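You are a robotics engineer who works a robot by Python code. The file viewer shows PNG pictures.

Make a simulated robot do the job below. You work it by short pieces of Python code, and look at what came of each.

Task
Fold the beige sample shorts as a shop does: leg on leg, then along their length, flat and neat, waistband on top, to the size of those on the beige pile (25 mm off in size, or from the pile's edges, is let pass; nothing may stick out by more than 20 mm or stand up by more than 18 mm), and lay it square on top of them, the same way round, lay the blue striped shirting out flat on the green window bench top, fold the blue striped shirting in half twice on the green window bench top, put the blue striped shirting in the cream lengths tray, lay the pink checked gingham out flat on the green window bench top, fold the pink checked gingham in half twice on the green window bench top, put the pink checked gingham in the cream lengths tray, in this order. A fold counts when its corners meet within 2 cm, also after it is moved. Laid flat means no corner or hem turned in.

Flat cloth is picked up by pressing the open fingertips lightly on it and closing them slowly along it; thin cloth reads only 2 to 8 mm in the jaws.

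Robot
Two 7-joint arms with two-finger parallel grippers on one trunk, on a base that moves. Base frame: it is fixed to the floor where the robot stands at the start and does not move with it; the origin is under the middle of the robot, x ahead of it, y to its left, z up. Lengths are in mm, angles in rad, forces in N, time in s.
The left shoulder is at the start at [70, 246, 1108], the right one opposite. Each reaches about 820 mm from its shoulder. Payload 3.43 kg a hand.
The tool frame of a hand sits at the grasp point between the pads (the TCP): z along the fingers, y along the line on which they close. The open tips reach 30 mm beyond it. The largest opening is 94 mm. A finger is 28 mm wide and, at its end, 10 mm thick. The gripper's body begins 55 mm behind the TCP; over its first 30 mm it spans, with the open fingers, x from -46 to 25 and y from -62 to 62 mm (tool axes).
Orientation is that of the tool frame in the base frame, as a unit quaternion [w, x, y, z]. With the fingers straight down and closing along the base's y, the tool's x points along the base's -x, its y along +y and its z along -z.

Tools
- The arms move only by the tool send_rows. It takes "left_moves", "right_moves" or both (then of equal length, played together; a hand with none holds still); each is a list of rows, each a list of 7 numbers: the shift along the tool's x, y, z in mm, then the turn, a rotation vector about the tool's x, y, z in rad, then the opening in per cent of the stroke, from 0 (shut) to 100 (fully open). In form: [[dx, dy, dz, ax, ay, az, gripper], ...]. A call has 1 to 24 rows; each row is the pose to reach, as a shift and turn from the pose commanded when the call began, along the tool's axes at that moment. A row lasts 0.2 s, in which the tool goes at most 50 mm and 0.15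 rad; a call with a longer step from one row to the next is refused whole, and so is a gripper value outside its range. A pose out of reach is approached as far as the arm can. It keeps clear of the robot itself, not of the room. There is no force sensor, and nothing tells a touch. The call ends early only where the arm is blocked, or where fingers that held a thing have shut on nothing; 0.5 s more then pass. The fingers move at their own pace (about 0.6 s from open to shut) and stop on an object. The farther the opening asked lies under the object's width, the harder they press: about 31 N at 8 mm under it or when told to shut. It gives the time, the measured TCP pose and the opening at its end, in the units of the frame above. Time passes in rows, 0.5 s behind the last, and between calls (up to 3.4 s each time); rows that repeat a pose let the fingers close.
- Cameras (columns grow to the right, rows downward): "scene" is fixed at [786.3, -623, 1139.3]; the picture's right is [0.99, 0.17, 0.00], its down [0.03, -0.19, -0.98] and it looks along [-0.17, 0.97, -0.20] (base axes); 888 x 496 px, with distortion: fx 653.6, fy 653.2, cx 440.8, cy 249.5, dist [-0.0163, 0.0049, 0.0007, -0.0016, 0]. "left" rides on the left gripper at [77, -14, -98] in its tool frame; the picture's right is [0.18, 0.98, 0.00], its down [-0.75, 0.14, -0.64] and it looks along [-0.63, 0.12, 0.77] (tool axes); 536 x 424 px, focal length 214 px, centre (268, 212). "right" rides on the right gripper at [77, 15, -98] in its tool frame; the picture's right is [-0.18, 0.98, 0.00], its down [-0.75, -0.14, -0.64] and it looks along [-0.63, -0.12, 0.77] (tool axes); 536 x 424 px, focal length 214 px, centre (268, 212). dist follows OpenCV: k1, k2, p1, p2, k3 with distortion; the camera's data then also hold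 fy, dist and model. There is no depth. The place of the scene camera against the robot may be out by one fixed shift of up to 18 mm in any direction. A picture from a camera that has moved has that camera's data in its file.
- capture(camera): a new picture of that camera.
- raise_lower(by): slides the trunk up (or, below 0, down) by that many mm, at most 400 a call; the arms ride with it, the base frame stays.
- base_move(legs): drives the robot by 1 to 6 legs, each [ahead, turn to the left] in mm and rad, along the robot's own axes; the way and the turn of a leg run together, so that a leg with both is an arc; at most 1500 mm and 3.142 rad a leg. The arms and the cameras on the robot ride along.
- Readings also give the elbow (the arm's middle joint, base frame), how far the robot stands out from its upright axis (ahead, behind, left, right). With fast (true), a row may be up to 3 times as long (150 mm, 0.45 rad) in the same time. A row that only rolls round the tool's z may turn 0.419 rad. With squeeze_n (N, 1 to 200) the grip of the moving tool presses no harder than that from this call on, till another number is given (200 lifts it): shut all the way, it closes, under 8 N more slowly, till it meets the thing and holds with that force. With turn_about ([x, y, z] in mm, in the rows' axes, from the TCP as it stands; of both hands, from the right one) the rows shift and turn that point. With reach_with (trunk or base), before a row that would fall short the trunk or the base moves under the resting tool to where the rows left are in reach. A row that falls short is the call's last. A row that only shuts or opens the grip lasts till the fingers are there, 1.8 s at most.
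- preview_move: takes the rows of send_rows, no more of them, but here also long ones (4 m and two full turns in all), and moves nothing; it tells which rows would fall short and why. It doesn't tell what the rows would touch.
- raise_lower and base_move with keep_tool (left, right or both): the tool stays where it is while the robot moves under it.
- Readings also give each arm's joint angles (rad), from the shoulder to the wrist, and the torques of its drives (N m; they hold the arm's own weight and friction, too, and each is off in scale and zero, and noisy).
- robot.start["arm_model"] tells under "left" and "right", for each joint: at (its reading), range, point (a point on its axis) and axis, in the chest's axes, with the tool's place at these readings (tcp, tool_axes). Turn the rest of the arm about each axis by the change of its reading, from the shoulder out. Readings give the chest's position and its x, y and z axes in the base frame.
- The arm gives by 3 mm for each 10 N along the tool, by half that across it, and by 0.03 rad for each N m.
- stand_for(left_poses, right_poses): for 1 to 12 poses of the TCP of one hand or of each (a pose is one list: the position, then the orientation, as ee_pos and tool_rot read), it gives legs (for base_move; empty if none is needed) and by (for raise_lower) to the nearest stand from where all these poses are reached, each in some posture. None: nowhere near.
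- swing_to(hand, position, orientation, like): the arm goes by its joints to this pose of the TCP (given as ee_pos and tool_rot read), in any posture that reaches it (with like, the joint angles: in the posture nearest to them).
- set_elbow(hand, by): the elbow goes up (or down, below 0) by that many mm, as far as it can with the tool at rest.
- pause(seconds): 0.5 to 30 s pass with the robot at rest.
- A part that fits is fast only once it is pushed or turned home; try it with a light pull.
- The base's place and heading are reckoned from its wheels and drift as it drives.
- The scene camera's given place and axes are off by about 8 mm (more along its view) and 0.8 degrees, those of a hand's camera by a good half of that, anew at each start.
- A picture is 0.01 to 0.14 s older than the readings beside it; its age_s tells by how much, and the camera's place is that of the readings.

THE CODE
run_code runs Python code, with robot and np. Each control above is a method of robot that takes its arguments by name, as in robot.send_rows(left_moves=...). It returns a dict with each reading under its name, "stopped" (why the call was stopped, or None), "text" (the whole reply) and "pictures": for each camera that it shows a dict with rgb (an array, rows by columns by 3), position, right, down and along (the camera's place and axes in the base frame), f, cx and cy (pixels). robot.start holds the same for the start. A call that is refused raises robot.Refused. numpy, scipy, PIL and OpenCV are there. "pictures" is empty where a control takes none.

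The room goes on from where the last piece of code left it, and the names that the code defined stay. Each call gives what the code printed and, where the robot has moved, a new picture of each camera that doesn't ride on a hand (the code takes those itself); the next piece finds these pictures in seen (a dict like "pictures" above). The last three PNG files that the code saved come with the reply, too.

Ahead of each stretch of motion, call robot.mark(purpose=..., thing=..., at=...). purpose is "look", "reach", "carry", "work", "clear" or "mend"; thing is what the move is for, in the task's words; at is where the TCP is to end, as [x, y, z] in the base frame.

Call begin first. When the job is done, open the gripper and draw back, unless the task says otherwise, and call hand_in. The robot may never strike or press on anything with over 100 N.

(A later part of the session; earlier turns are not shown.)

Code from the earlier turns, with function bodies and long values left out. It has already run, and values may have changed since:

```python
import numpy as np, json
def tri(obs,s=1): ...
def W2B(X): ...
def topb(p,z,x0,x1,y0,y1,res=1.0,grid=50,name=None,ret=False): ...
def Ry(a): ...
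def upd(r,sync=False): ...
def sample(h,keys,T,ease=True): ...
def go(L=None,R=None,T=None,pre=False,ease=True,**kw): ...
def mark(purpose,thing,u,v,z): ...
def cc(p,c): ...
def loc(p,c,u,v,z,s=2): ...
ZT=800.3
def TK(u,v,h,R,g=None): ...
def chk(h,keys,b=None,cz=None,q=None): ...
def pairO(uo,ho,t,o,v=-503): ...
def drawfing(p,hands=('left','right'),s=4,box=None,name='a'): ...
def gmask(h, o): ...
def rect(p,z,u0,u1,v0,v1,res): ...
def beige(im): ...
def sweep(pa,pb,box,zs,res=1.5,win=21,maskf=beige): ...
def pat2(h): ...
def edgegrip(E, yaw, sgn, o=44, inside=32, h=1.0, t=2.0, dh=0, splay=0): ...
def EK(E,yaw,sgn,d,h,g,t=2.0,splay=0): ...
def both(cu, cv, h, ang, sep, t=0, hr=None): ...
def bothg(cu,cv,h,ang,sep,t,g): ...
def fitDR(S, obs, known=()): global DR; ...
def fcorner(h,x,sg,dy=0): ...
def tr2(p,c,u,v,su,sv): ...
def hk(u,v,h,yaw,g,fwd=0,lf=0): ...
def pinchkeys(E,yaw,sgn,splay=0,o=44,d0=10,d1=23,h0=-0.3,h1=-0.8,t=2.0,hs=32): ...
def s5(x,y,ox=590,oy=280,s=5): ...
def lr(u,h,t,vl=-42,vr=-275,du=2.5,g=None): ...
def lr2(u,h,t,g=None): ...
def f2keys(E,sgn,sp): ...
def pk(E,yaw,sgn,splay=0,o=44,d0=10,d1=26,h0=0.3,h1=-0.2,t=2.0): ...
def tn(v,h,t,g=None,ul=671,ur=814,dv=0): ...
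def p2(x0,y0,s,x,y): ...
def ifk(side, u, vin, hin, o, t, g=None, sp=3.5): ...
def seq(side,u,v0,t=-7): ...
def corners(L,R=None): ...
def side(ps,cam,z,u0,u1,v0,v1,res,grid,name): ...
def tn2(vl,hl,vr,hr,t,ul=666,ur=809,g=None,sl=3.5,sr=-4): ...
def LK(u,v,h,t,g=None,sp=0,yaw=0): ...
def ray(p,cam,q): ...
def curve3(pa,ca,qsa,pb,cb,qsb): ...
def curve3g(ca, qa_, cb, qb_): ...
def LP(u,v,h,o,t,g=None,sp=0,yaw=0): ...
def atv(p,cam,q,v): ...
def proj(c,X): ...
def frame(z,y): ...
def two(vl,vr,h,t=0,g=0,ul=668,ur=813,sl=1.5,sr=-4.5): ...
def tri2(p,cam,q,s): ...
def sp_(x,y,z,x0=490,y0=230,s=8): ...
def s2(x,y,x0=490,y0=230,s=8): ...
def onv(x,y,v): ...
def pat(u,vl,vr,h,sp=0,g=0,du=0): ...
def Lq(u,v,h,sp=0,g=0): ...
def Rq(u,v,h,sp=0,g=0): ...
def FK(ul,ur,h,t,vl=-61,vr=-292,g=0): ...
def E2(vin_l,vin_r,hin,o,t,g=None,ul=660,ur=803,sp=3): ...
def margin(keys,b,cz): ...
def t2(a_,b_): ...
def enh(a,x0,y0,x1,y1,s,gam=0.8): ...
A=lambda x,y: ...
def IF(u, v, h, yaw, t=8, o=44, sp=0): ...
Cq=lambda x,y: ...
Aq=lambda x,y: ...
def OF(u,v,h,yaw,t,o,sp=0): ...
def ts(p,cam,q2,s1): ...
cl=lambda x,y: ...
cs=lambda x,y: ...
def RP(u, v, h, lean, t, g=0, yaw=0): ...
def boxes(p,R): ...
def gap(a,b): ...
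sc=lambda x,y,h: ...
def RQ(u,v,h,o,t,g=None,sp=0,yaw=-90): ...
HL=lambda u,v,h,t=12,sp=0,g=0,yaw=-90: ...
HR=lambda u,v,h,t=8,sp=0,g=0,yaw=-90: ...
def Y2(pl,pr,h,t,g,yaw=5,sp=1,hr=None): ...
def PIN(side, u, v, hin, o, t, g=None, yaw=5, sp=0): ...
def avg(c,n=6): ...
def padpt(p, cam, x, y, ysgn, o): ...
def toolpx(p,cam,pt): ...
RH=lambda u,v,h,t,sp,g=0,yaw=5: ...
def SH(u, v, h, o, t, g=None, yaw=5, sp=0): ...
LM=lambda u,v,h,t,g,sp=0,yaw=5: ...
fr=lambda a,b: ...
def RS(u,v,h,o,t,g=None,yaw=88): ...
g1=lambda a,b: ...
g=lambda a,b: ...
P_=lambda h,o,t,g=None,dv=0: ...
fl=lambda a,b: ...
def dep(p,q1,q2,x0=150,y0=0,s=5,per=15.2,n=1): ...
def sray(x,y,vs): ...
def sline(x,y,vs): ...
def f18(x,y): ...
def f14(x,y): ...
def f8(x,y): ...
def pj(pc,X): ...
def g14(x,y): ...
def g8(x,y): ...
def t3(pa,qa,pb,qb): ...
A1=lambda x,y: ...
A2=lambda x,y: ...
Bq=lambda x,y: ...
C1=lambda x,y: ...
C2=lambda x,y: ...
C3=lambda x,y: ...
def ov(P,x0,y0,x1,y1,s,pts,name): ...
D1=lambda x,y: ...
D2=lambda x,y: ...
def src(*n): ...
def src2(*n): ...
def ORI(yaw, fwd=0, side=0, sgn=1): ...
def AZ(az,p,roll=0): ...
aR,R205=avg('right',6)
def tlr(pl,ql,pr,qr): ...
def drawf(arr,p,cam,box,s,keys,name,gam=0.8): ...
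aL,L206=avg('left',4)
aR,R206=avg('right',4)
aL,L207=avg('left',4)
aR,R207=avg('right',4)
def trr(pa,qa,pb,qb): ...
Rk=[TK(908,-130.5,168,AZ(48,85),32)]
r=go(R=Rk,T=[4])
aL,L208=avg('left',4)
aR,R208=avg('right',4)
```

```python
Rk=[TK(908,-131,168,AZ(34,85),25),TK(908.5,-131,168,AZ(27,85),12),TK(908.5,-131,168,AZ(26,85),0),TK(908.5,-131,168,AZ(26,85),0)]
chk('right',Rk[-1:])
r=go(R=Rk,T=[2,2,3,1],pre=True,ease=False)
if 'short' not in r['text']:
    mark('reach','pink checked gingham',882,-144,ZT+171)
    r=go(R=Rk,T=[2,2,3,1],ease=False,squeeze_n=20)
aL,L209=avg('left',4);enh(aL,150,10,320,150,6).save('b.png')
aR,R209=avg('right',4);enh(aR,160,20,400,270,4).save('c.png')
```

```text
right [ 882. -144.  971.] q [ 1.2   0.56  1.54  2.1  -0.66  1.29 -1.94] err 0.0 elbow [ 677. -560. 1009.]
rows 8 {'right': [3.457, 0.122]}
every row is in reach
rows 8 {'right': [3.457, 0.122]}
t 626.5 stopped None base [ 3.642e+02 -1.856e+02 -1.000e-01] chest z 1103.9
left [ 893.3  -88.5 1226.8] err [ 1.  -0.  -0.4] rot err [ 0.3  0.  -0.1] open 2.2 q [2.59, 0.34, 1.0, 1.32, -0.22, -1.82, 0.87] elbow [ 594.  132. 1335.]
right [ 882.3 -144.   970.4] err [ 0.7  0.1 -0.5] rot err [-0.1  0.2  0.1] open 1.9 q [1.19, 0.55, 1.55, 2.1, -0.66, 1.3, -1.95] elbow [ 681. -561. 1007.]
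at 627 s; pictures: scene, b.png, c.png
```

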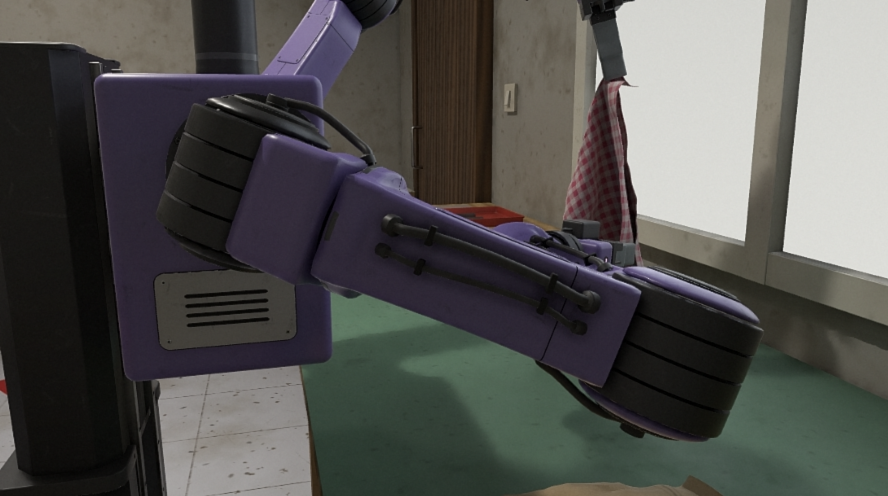

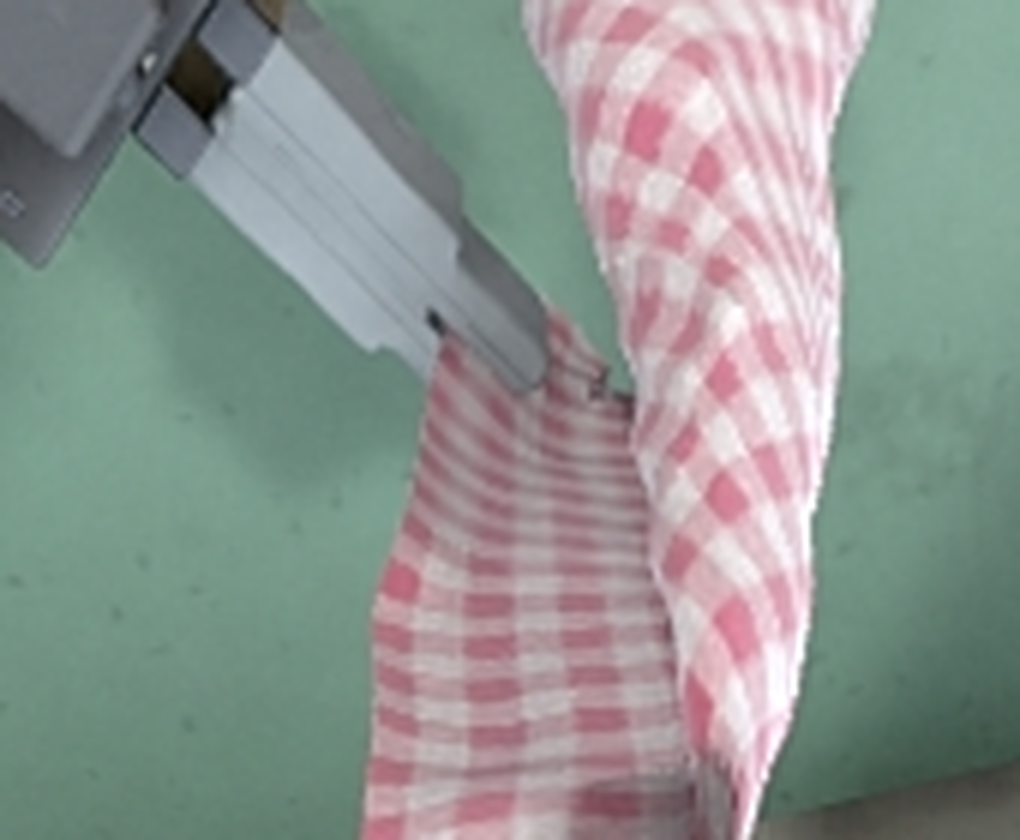

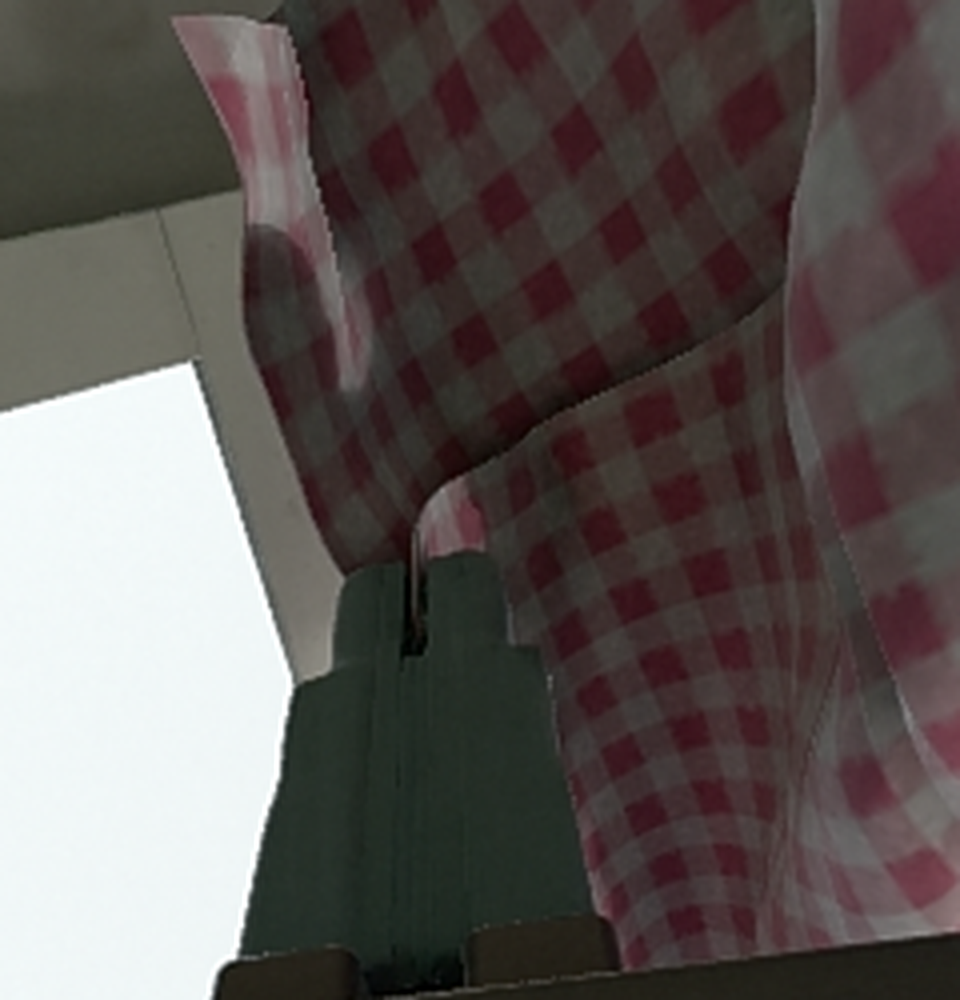

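```python
Lk=[TK(925,-80,400,ORI(10,18,-2),0),TK(985,-62,392,ORI(52,28,0),0),TK(1075,-48,368,ORI(86,40,0),0)]
Rk=[TK(938,-192,218,Ry(-5)@AZ(58,68),0),TK(990,-252,300,Ry(-22)@AZ(82,34),0),TK(1075,-280,392,ORI(90,42,0),0)]
chk('left',Lk);chk('right',Rk)
T=[7,7,7]
SL=sample('left',Lk,T);SR=sample('right',Rk,T)
print([round(np.linalg.norm((a[0]+30*a[1][:,2])-(b[0]+30*b[1][:,2]))) for a,b in zip(SL,SR)])
print([gap(a,b) for a,b in zip(SL,SR)])
r=go(L=Lk,R=Rk,T=T,pre=True)
```

```text
left [ 916.  -79. 1229.] q [ 2.65  0.27  0.83  1.27 -0.18 -1.7   1.34] err 0.0 elbow [ 586.  116. 1346.]
left [ 971.  -62. 1219.] q [ 2.68  0.16  0.61  1.24 -0.24 -1.38  1.86] err 0.0 elbow [ 585.   90. 1352.]
left [1056.  -48. 1191.] q [ 2.56  0.05  0.42  1.12 -0.3  -1.    2.25] err 0.0 elbow [ 616.   62. 1331.]
right [ 922. -216. 1028.] q [ 2.09  0.79  0.95  1.97 -0.01  0.05 -1.4 ] err 0.0 elbow [ 634. -621. 1198.]
right [ 979. -269. 1122.] q [ 2.5   0.43  0.67  1.48 -0.07 -0.83 -0.99] err 0.0 elbow [ 615. -535. 1307.]
right [1055. -280. 1215.] q [ 2.55 -0.05  0.45  1.01 -0.27 -1.06 -0.76] err 0.0 elbow [ 618. -406. 1328.]
[231, 227, 224, 221, 219, 217, 214, 213, 211, 210, 210, 210, 211, 211, 211, 212, 215, 219, 224, 229, 233]
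[185, 182, 180, 178, 178, 179, 180, 178, 178, 178, 170, 156, 143, 130, 119, 107, 96, 89, 84, 82, 82]
rows 21 {'left': [15.538, 0.112], 'right': [20.573, 0.116]}
every row is in reach
at 627 s; pictures: scene
```

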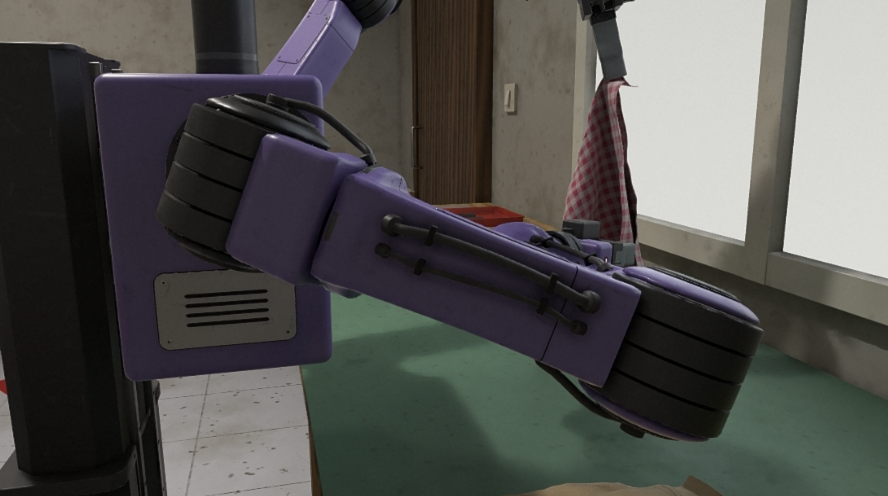

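```python
mark('mend','pink checked gingham',1055,-164,ZT+403)
r=go(L=Lk,R=Rk,T=T)
aS,S210=avg('scene',2);enh(aS,560,40,860,400,3).save('a.png')
aL,L210=avg('left',2);enh(aL,0,0,536,424,2).save('b.png')
aR,R210=avg('right',2);enh(aR,0,0,536,424,2).save('c.png')
```

```text
rows 21 {'left': [15.538, 0.112], 'right': [20.573, 0.116]}
t 632.2 stopped None base [ 3.642e+02 -1.856e+02 -1.000e-01] chest z 1103.8
left [1056.3  -47.7 1191.3] err [0.6 0.3 0. ] rot err [ 0.  -0.  -0.1] open 2.2 q [2.56, 0.05, 0.42, 1.11, -0.3, -1.0, 2.24] elbow [ 616.   59. 1331.]
right [1056.1 -279.5 1214.3] err [ 1.2  0.5 -0.3] rot err [-0.2  0.1  0. ] open 1.9 q [2.53, -0.01, 0.51, 1.01, -0.35, -1.09, -0.71] elbow [ 624. -416. 1326.]
at 634 s; pictures: scene, a.png, b.png, c.png
```

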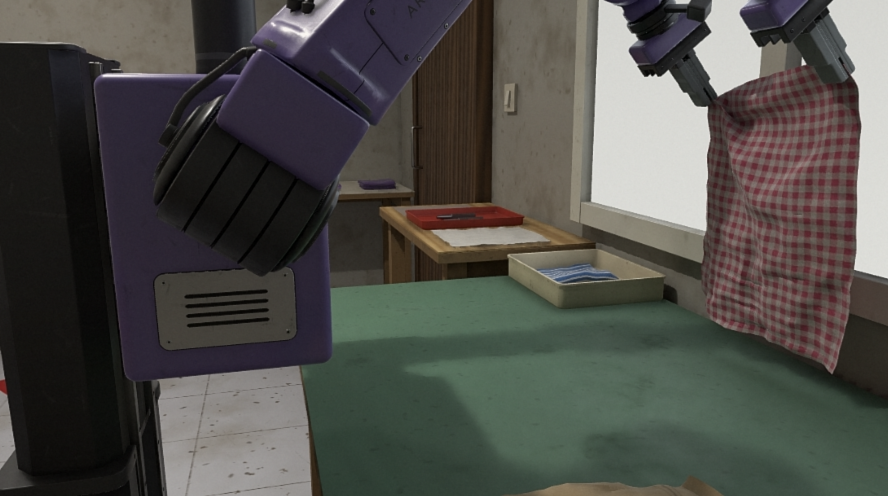

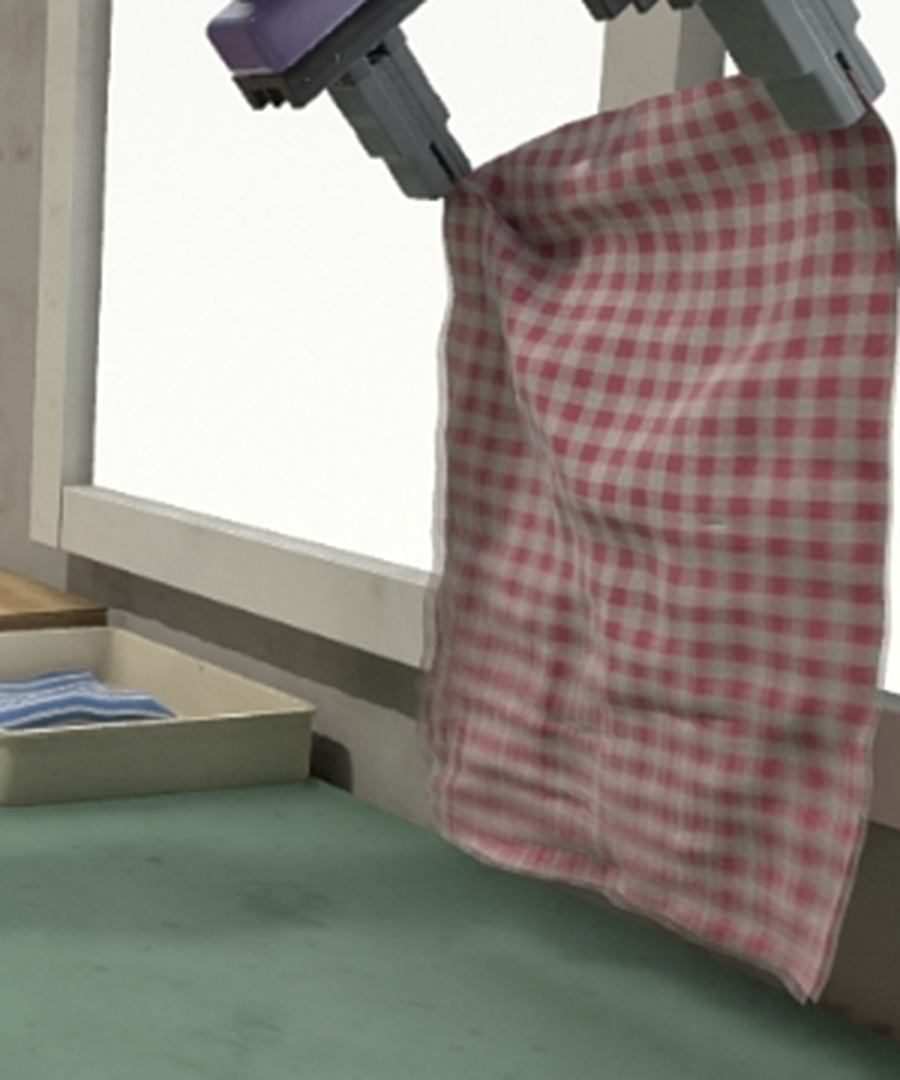

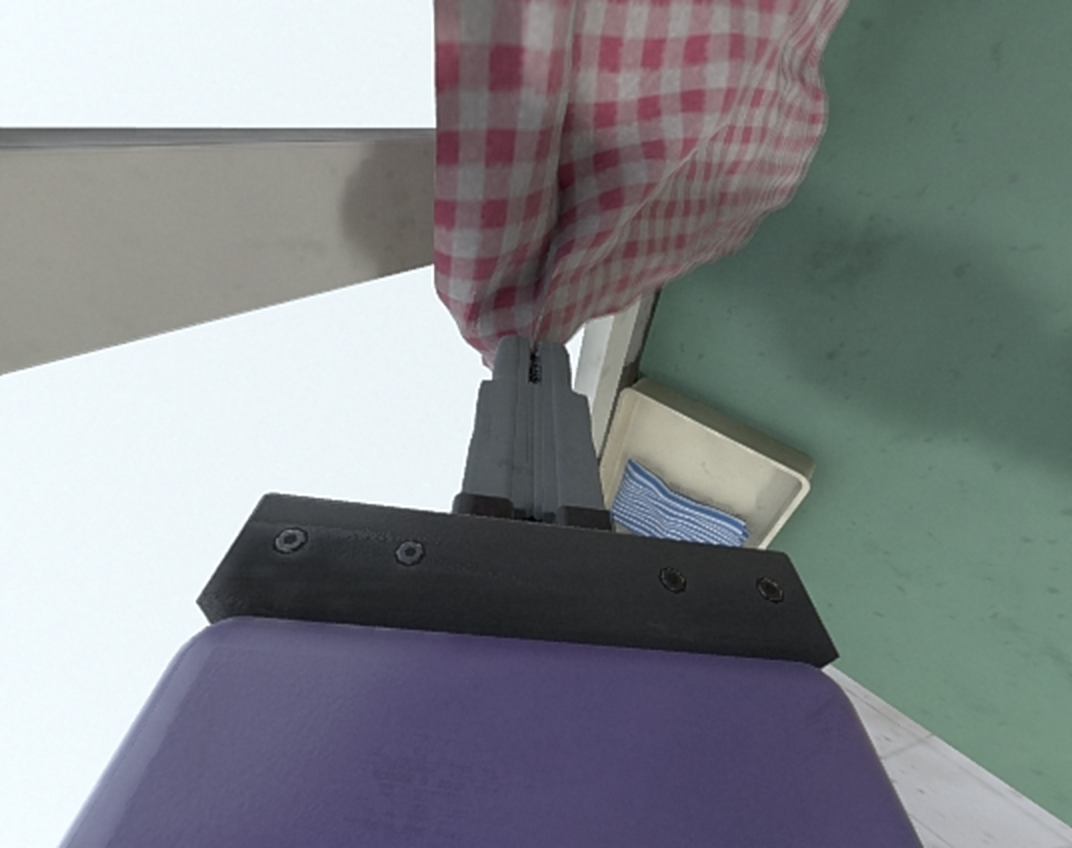

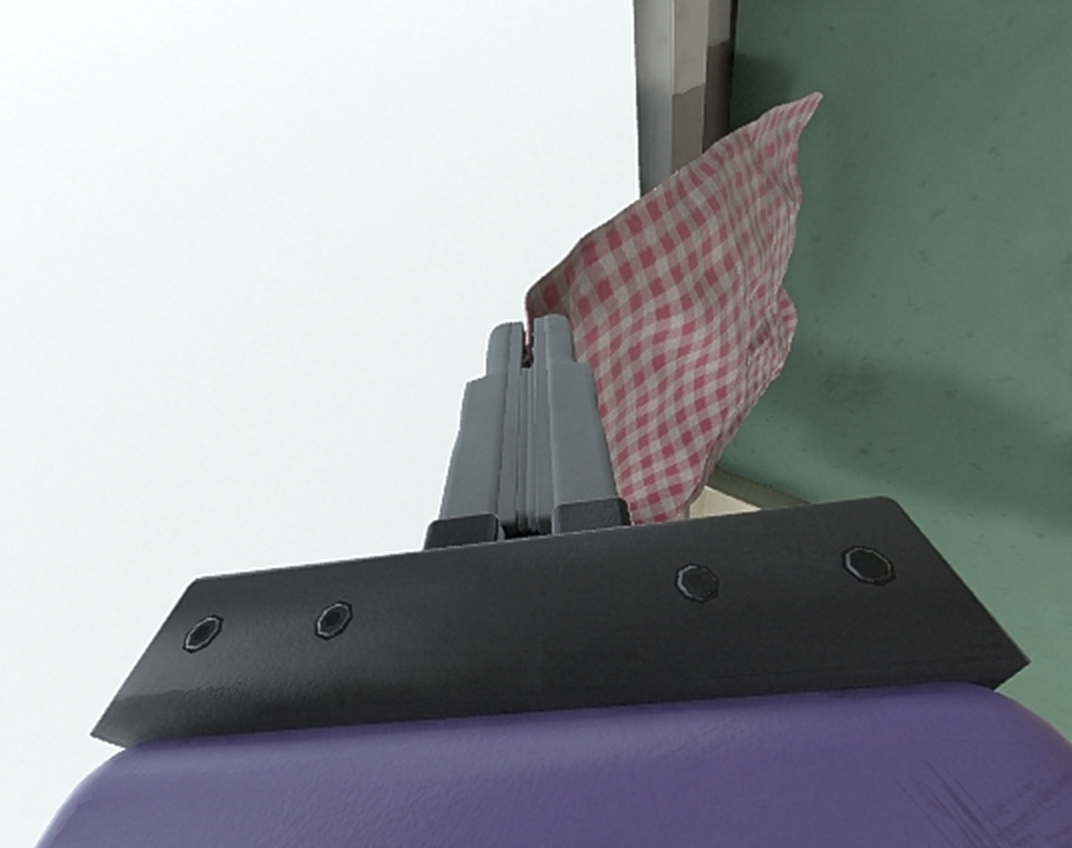

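```python
r=robot.pause(seconds=2);upd(r)
aS,S211=avg('scene',6);enh(aS,690,50,870,190,6).save('a.png');enh(aS,690,230,870,390,6).save('b.png')
aR,R211=avg('right',4);enh(aR,240,30,430,280,4).save('c.png')
```

```text
at 636 s; pictures: scene, a.png, b.png, c.png
```

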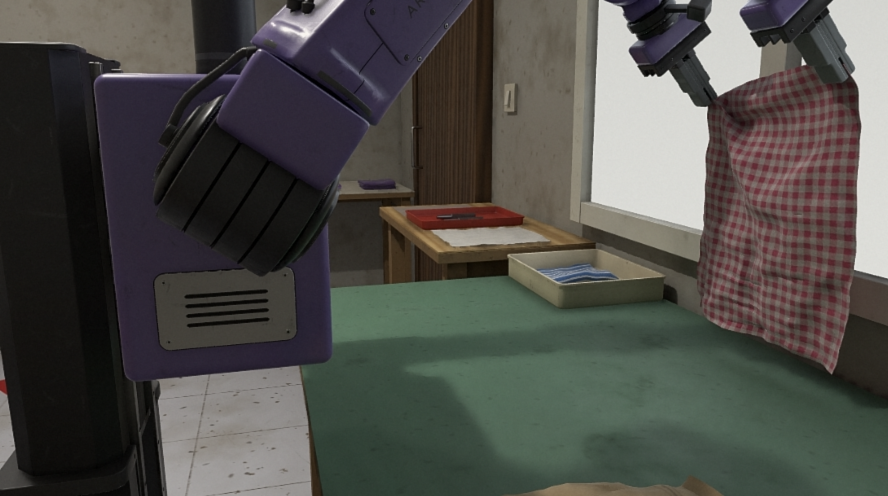

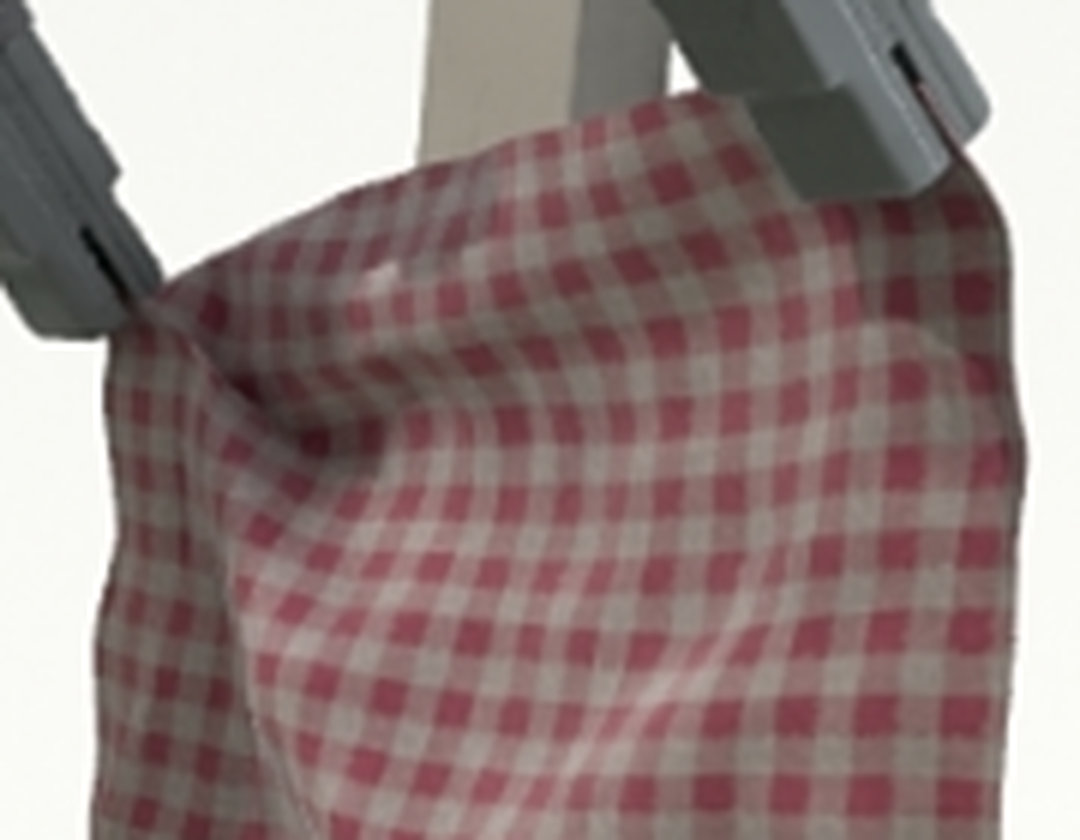

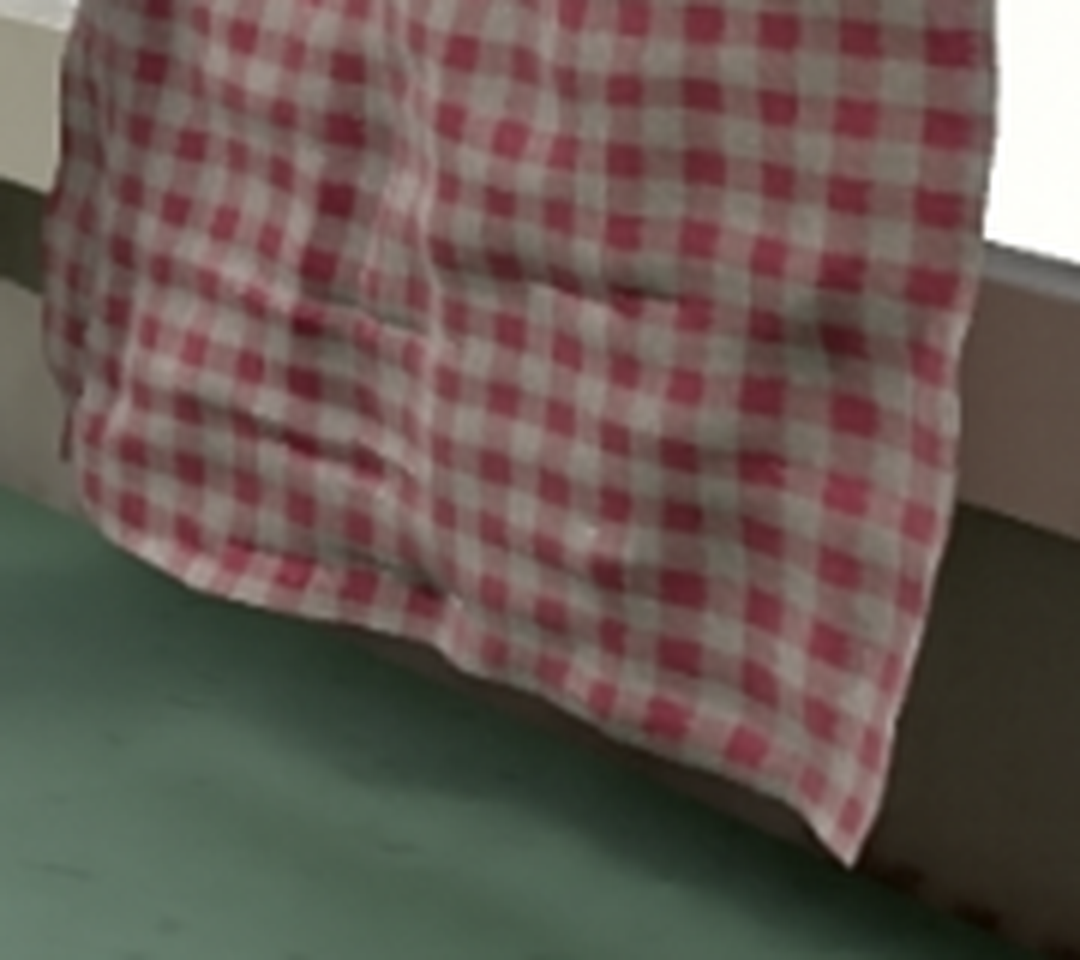

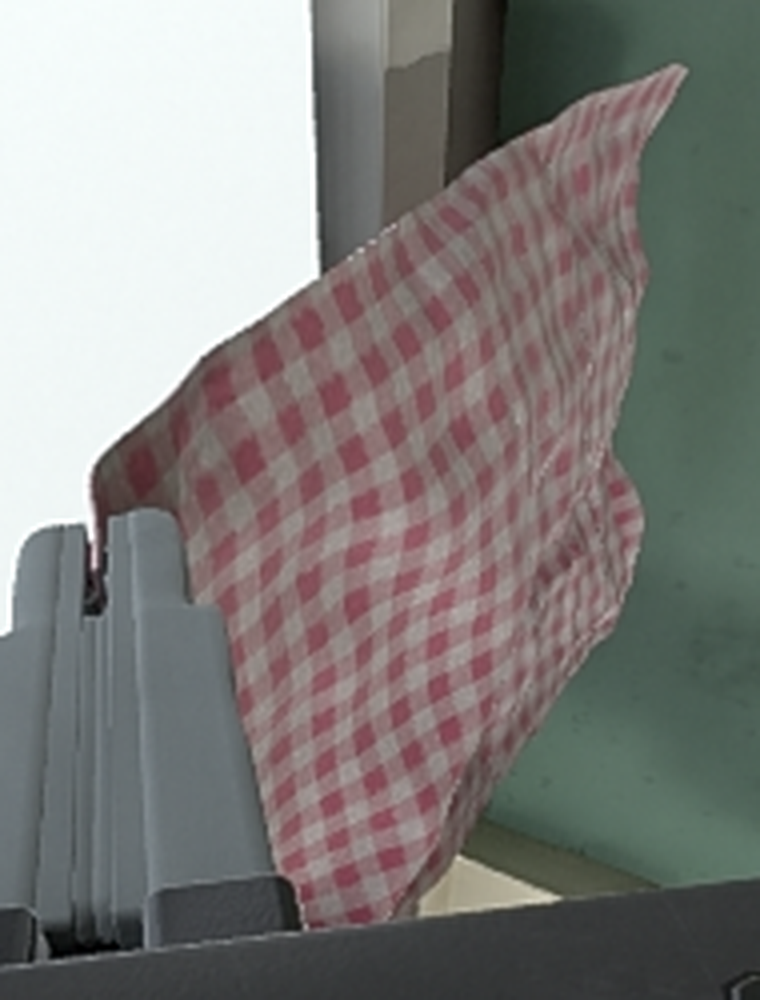

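```python
def LD(u,h,t,dl=(0,-22),g=0,vl=-44,vr=-284,yl=88): return TK(u+dl[0],vl,h+dl[1],ORI(yl,t,0),g),TK(u,vr,h,ORI(90,t,0),g)
ks=[LD(1112,356,46),LD(1085,322,45,(2,-21)),LD(1025,272,43,(6,-19)),LD(925,182,39,(12,-15)),LD(825,88,32,(18,-10)),LD(768,42,26,(23,-5))]
Lk=[k[0] for k in ks];Rk=[k[1] for k in ks];T=[4,2,3,5,5,4]
e=LD(745,20,24,(25,-2))
chk('left',Lk+[e[0]]);chk('right',Rk+[e[1]])
r=go(L=Lk+[e[0]],R=Rk+[e[1]],T=T+[1],pre=True)
```

```text
left [1090.  -44. 1155.] q [ 2.48  0.01  0.35  1.12 -0.4  -0.76  2.26] err 0.0 elbow [ 634.   53. 1316.]
left [1066.  -44. 1123.] q [ 2.56 -0.    0.3   1.32 -0.44 -0.63  2.29] err 0.0 elbow [ 618.   51. 1330.]
left [1011.  -44. 1075.] q [ 2.69 -0.05  0.24  1.63 -0.49 -0.44  2.35] err 0.0 elbow [ 586.   38. 1352.]
left [918. -44. 991.] q [ 2.82 -0.22  0.2   2.03 -0.5  -0.12  2.39] err 0.0 elbow [ 550.   -9. 1362.]
left [827. -44. 904.] q [ 2.82 -0.37  0.26  2.3  -0.29  0.11  2.22] err 0.0 elbow [ 546.  -52. 1348.]
left [778. -44. 864.] q [ 2.77 -0.37  0.31  2.38 -0.1   0.15  2.04] err 0.0 elbow [ 558.  -53. 1342.]
left [758. -44. 846.] q [ 2.72 -0.37  0.33  2.41  0.02  0.2   1.91] err 0.0 elbow [ 568.  -54. 1336.]
right [1090. -284. 1177.] q [ 2.43 -0.04  0.46  0.98 -0.45 -0.91 -0.74] err 0.0 elbow [ 642. -408. 1306.]
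right [1064. -284. 1144.] q [ 2.53 -0.03  0.42  1.22 -0.5  -0.77 -0.68] err 0.0 elbow [ 622. -411. 1325.]
right [1005. -284. 1094.] q [ 2.69 -0.07  0.36  1.58 -0.56 -0.56 -0.59] err 0.0 elbow [ 584. -402. 1351.]
right [ 906. -284. 1006.] q [ 2.87 -0.25  0.32  2.01 -0.58 -0.23 -0.49] err 0.0 elbow [ 535. -352. 1365.]
right [ 809. -284.  914.] q [ 2.76 -0.11  0.48  2.29 -1.64 -0.37  0.65] err 0.0 elbow [ 564. -386. 1360.]
right [ 755. -284.  869.] q [ 2.67 -0.09  0.54  2.39 -1.77 -0.45  0.86] err 0.0 elbow [ 588. -390. 1347.]
right [ 733. -284.  848.] q [ 2.59 -0.08  0.56  2.42 -1.85 -0.52  0.98] err 0.0 elbow [ 606. -392. 1335.]
rows 24 {'left': [27.321, 0.035], 'right': [30.838, 0.035]}
every row is in reach
at 636 s; pictures: scene
```

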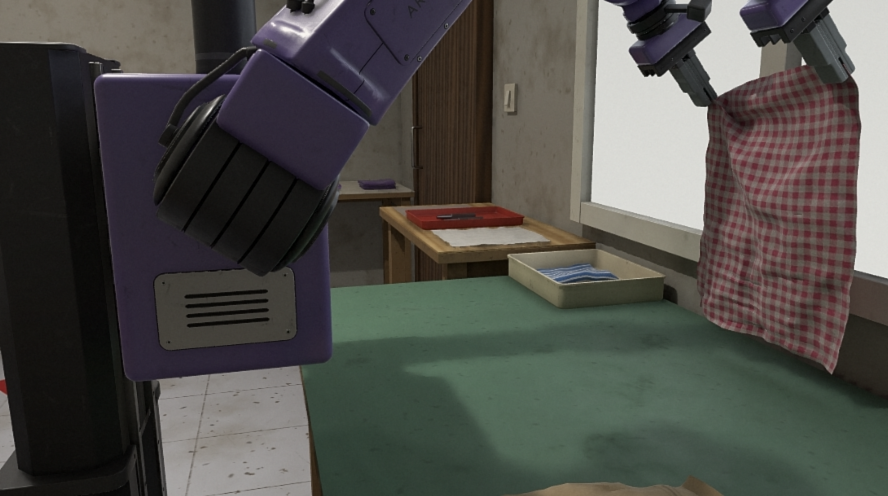

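```python
print('FR',ts(R211,'right',p2(240,30,4,685,66),(690+851/6,230+868/6)))
print('hem mid',ts(R211,'right',p2(240,30,4,610,455),(690+440/6,230+645/6)))
print('hem left',ts(R211,'right',p2(240,30,4,612,635),(690+110/6,230+535/6)))
print('right edge',ts(R211,'right',p2(240,30,4,555,120),(690+962/6,230+340/6)))
```

```text
FR (array([1101.4, -295.8,   38.7]), [0.1, 0.1])
hem mid (array([1106.7, -155.9,   42.4]), [9.9, 9.9])
hem left (array([1088. ,  -59.4,   43.2]), [9.3, 9.3])
right edge (array([1105.8, -300.9,  151.1]), [1.3, 1.3])
at 636 s; pictures: none, as the robot has not moved
```

```python
ks=[LD(1086,368,44,(0,-23)),LD(1062,338,44,(2,-22)),LD(1008,288,42,(6,-19)),LD(912,192,38,(12,-15)),LD(818,92,32,(18,-10)),LD(768,44,27,(23,-5))]
Lk=[k[0] for k in ks];Rk=[k[1] for k in ks];T=[3,2,3,5,5,4]
r=go(L=Lk,R=Rk,T=T,pre=True)
if 'short' not in r['text']:
    mark('work','pink checked gingham',766,-164,ZT+68)
    r=go(L=Lk,R=Rk,T=T)
aS,S212=avg('scene',3);enh(aS,480,230,888,440,3).save('a.png')
aL,L212=avg('left',3);enh(aL,0,0,536,424,2).save('b.png')
aR,R212=avg('right',3);enh(aR,0,0,536,424,2).save('c.png')
```

```text
rows 22 {'left': [27.438, 0.034], 'right': [28.894, 0.026]}
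every row is in reach
rows 22 {'left': [27.438, 0.034], 'right': [28.894, 0.026]}
t 641.9 stopped None base [ 3.642e+02 -1.856e+02 -1.000e-01] chest z 1103.7
left [778.  -44.6 865.8] err [ 0.6 -0.6 -0.2] rot err [ 0.1 -0.2 -0.2] open 2.2 q [2.75, -0.3, 0.32, 2.4, 0.3, 0.19, 1.57] elbow [ 565.  -37. 1346.]
right [ 754.8 -283.8  871.2] err [0.5 0.2 0.2] rot err [0.2 0.3 0. ] open 1.9 q [2.49, 0.18, 0.63, 2.4, -1.7, -0.8, 0.8] elbow [ 630. -469. 1318.]
at 642 s; pictures: scene, a.png, b.png, c.png
```

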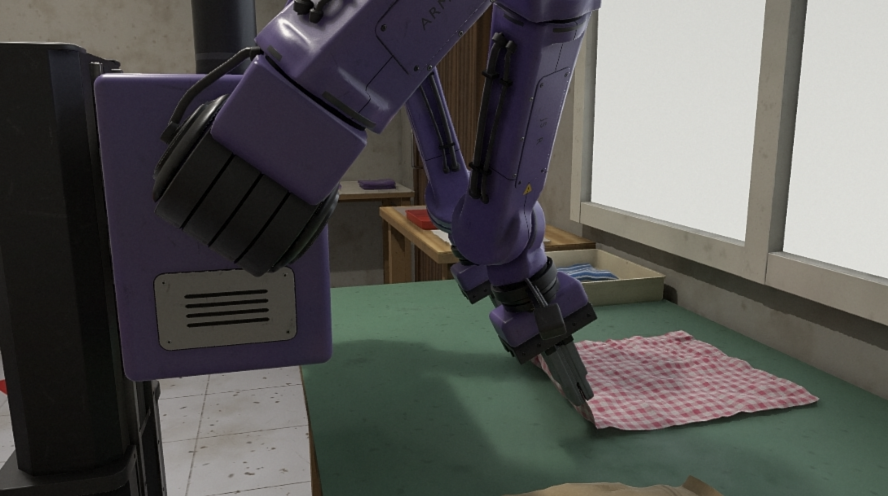

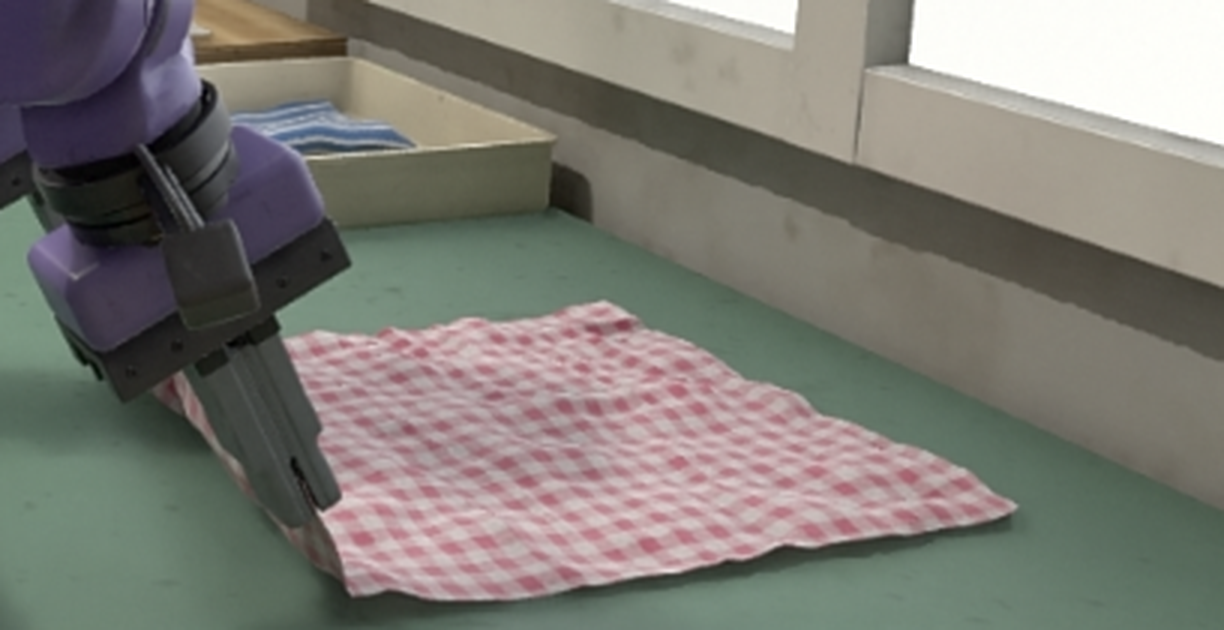

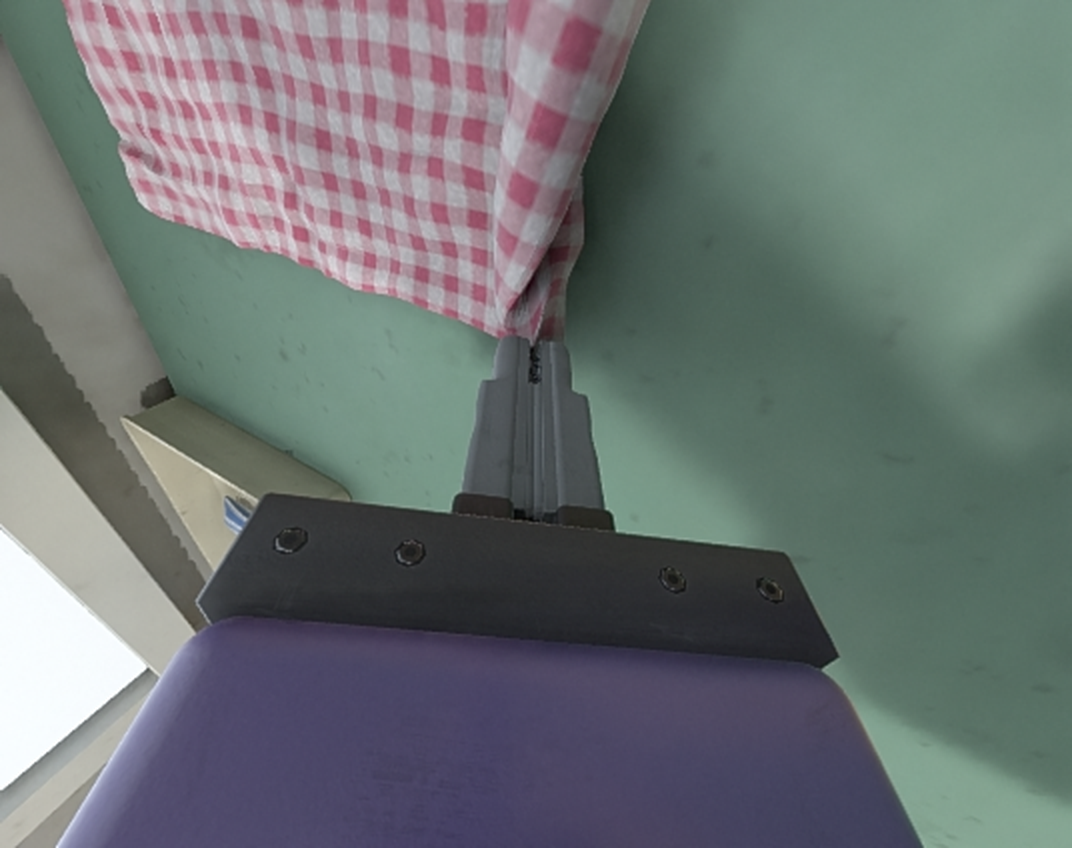

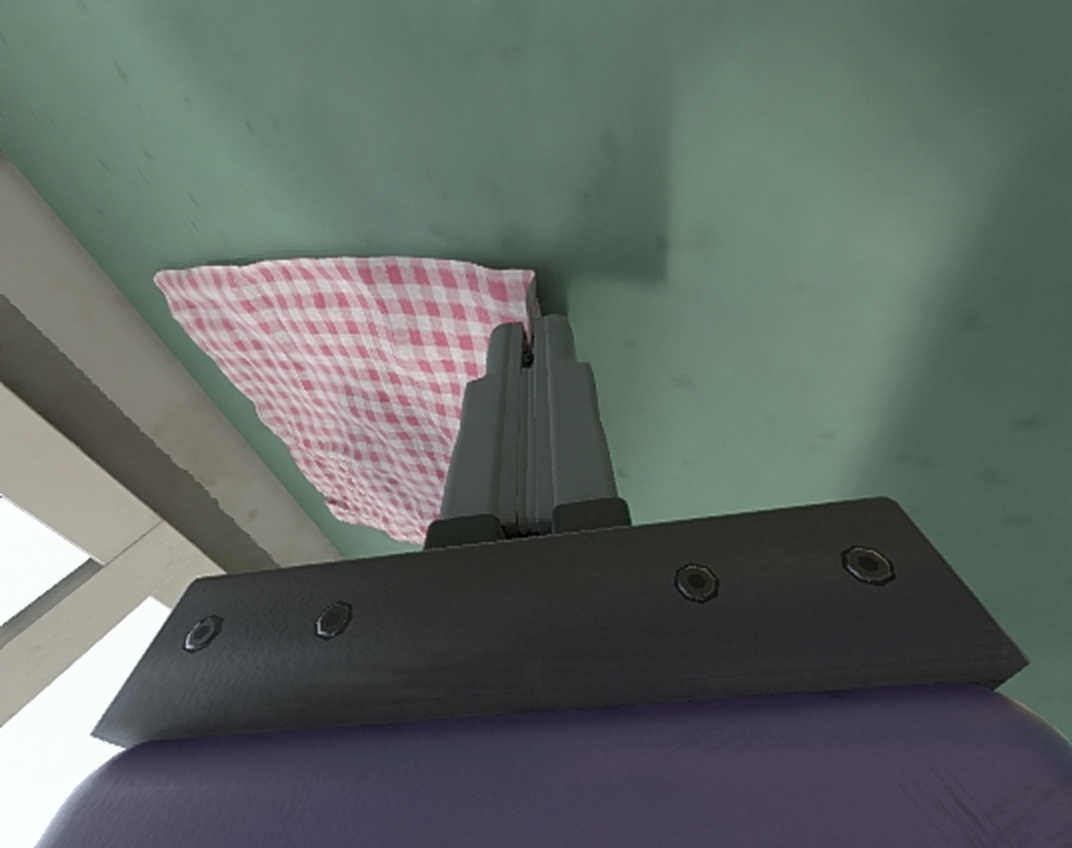

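```python
print('FR',loc(R212,'right',156,272,ZT+3),'kink',loc(R212,'right',533,270,ZT+2),'FL',loc(L212,'left',140,203,ZT+5),loc(R212,'right',338,518,ZT+5))
print('left edge',[loc(L212,'left',x,y,ZT+2) for x,y in((240,247),(350,287),(495,335),(583,240),(565,330))])
topb(cc(L212,'left'),ZT+2,720,1120,-260,20,res=0.4,grid=50,name='a.png')
enh(aL,220,60,320,200,7).save('b.png')
enh(aS,515,330,625,440,8).save('c.png')
```

```text
FR [1085.8 -292.3  803.3] kink [ 788.9 -293.6  802.3] FL [1083.2  -28.7  805.3] [1090.5  -16.7  805.3]
left edge [array([999.8, -24.4, 802.3]), array([915.6, -27.2, 802.3]), array([826.8, -32.5, 802.3]), array([794.1, -84.1, 802.3]), array([793.7, -47.4, 802.3])]
at 642 s; pictures: a.png.png, b.png, c.png
```

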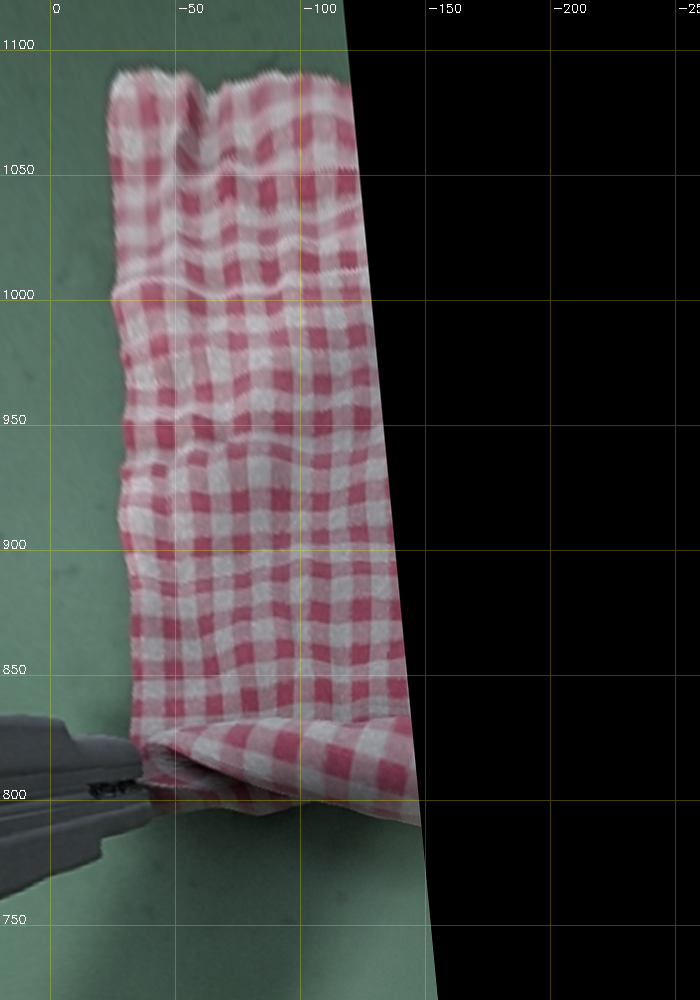

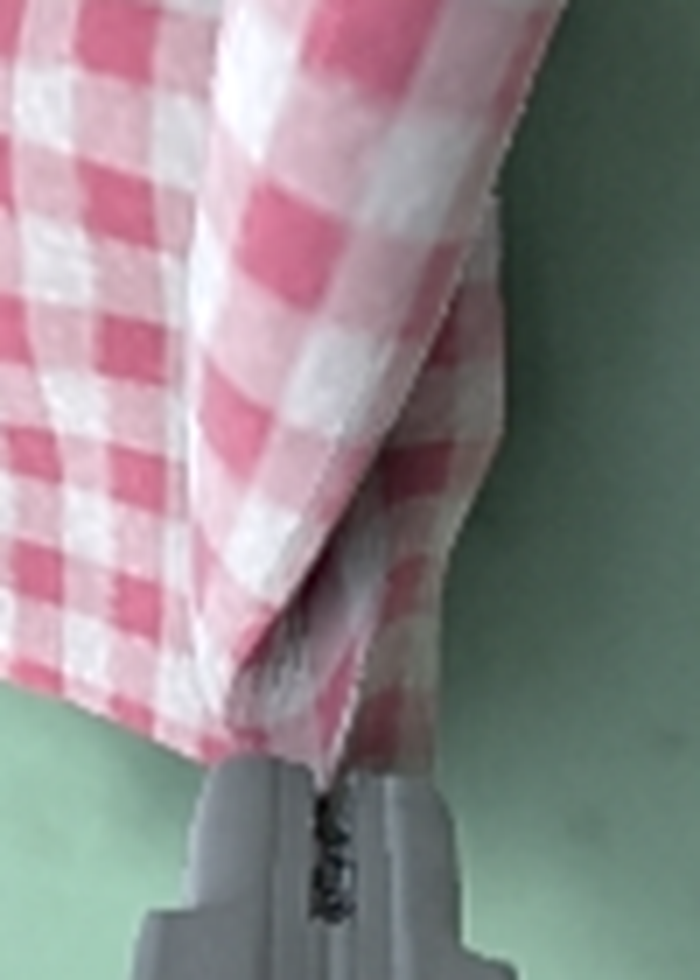

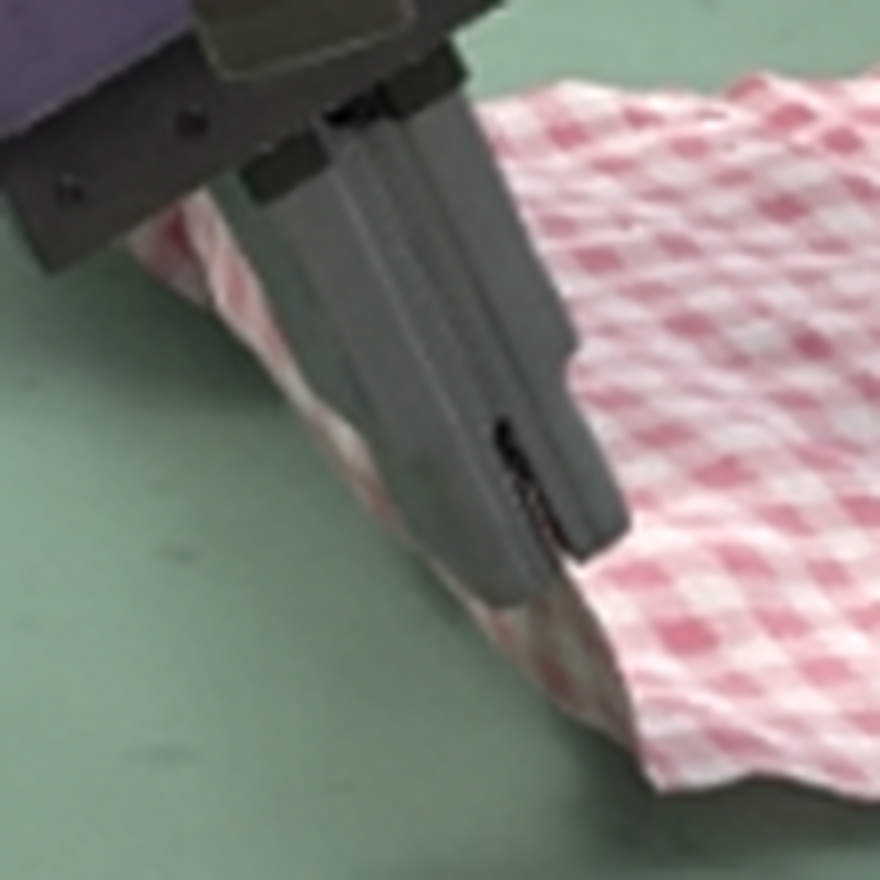

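```python
ks=[LD(755,30,25,(20,-4)),LD(745,17,23,(17,-3))]
rel=[LD(733,17,20,(22,-1),g=28),LD(722,30,13,(33,4),g=34),LD(740,70,8,(10,-8),g=36)]
rel=[((a[0],a[1],g/94*100),b) for (a,b),g in zip(rel,(28,40,44))]
r=go(L=[k[0] for k in ks+rel],R=[k[1] for k in ks+rel],T=[2,2,3,2,3],pre=True)
if 'short' not in r['text']:
    mark('work','pink checked gingham',742,-164,ZT+43)
    r=go(L=[k[0] for k in ks],R=[k[1] for k in ks],T=[2,2])
    mark('clear','pink checked gingham',742,-164,ZT+96)
    r=go(L=[k[0] for k in rel],R=[k[1] for k in rel],T=[3,2,3])
aS,S213=avg('scene',3);enh(aS,480,290,888,460,3).save('a.png')
aL,L213=avg('left',3);enh(aL,0,0,536,424,2).save('b.png')
aR,R213=avg('right',3);enh(aR,0,0,536,424,2).save('c.png')
```

```text
rows 12 {'left': [11.614, 0.064], 'right': [18.747, 0.064]}
every row is in reach
rows 4 {'left': [10.578, 0.02], 'right': [9.783, 0.02]}
t 643.1 stopped None base [ 3.642e+02 -1.856e+02 -1.000e-01] chest z 1103.7
left [750.8 -44.1 841.8] err [ 0.5 -0.1 -0.1] rot err [ 0.1 -0.2 -0.2] open 2.2 q [2.69, -0.3, 0.34, 2.43, 0.3, 0.22, 1.57] elbow [ 578.  -38. 1338.]
right [ 733.5 -284.2  845.1] err [ 0.2 -0.2  0.2] rot err [-0.1  0.2 -0.1] open 1.9 q [2.42, 0.15, 0.63, 2.41, -1.73, -0.78, 0.84] elbow [ 645. -460. 1305.]
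rows 8 {'left': [11.614, 0.064], 'right': [18.747, 0.064]}
t 645.5 stopped None base [ 3.642e+02 -1.856e+02 -1.000e-01] chest z 1104.0
left [745.9 -44.  892.2] err [0.1 0.  0.2] rot err [-0.2  0.1 -0.1] open 44.3 q [2.86, -0.26, 0.29, 2.33, 0.42, -0.4, 1.7] elbow [ 539.  -24. 1363.]
right [ 736.2 -284.   900. ] err [ 0.4  0.  -0. ] rot err [ 0.3 -0.  -0.1] open 36.7 q [2.49, 0.37, 0.71, 2.3, -0.98, -0.9, 0.13] elbow [ 624. -522. 1310.]
at 646 s; pictures: scene, a.png, b.png, c.png
```

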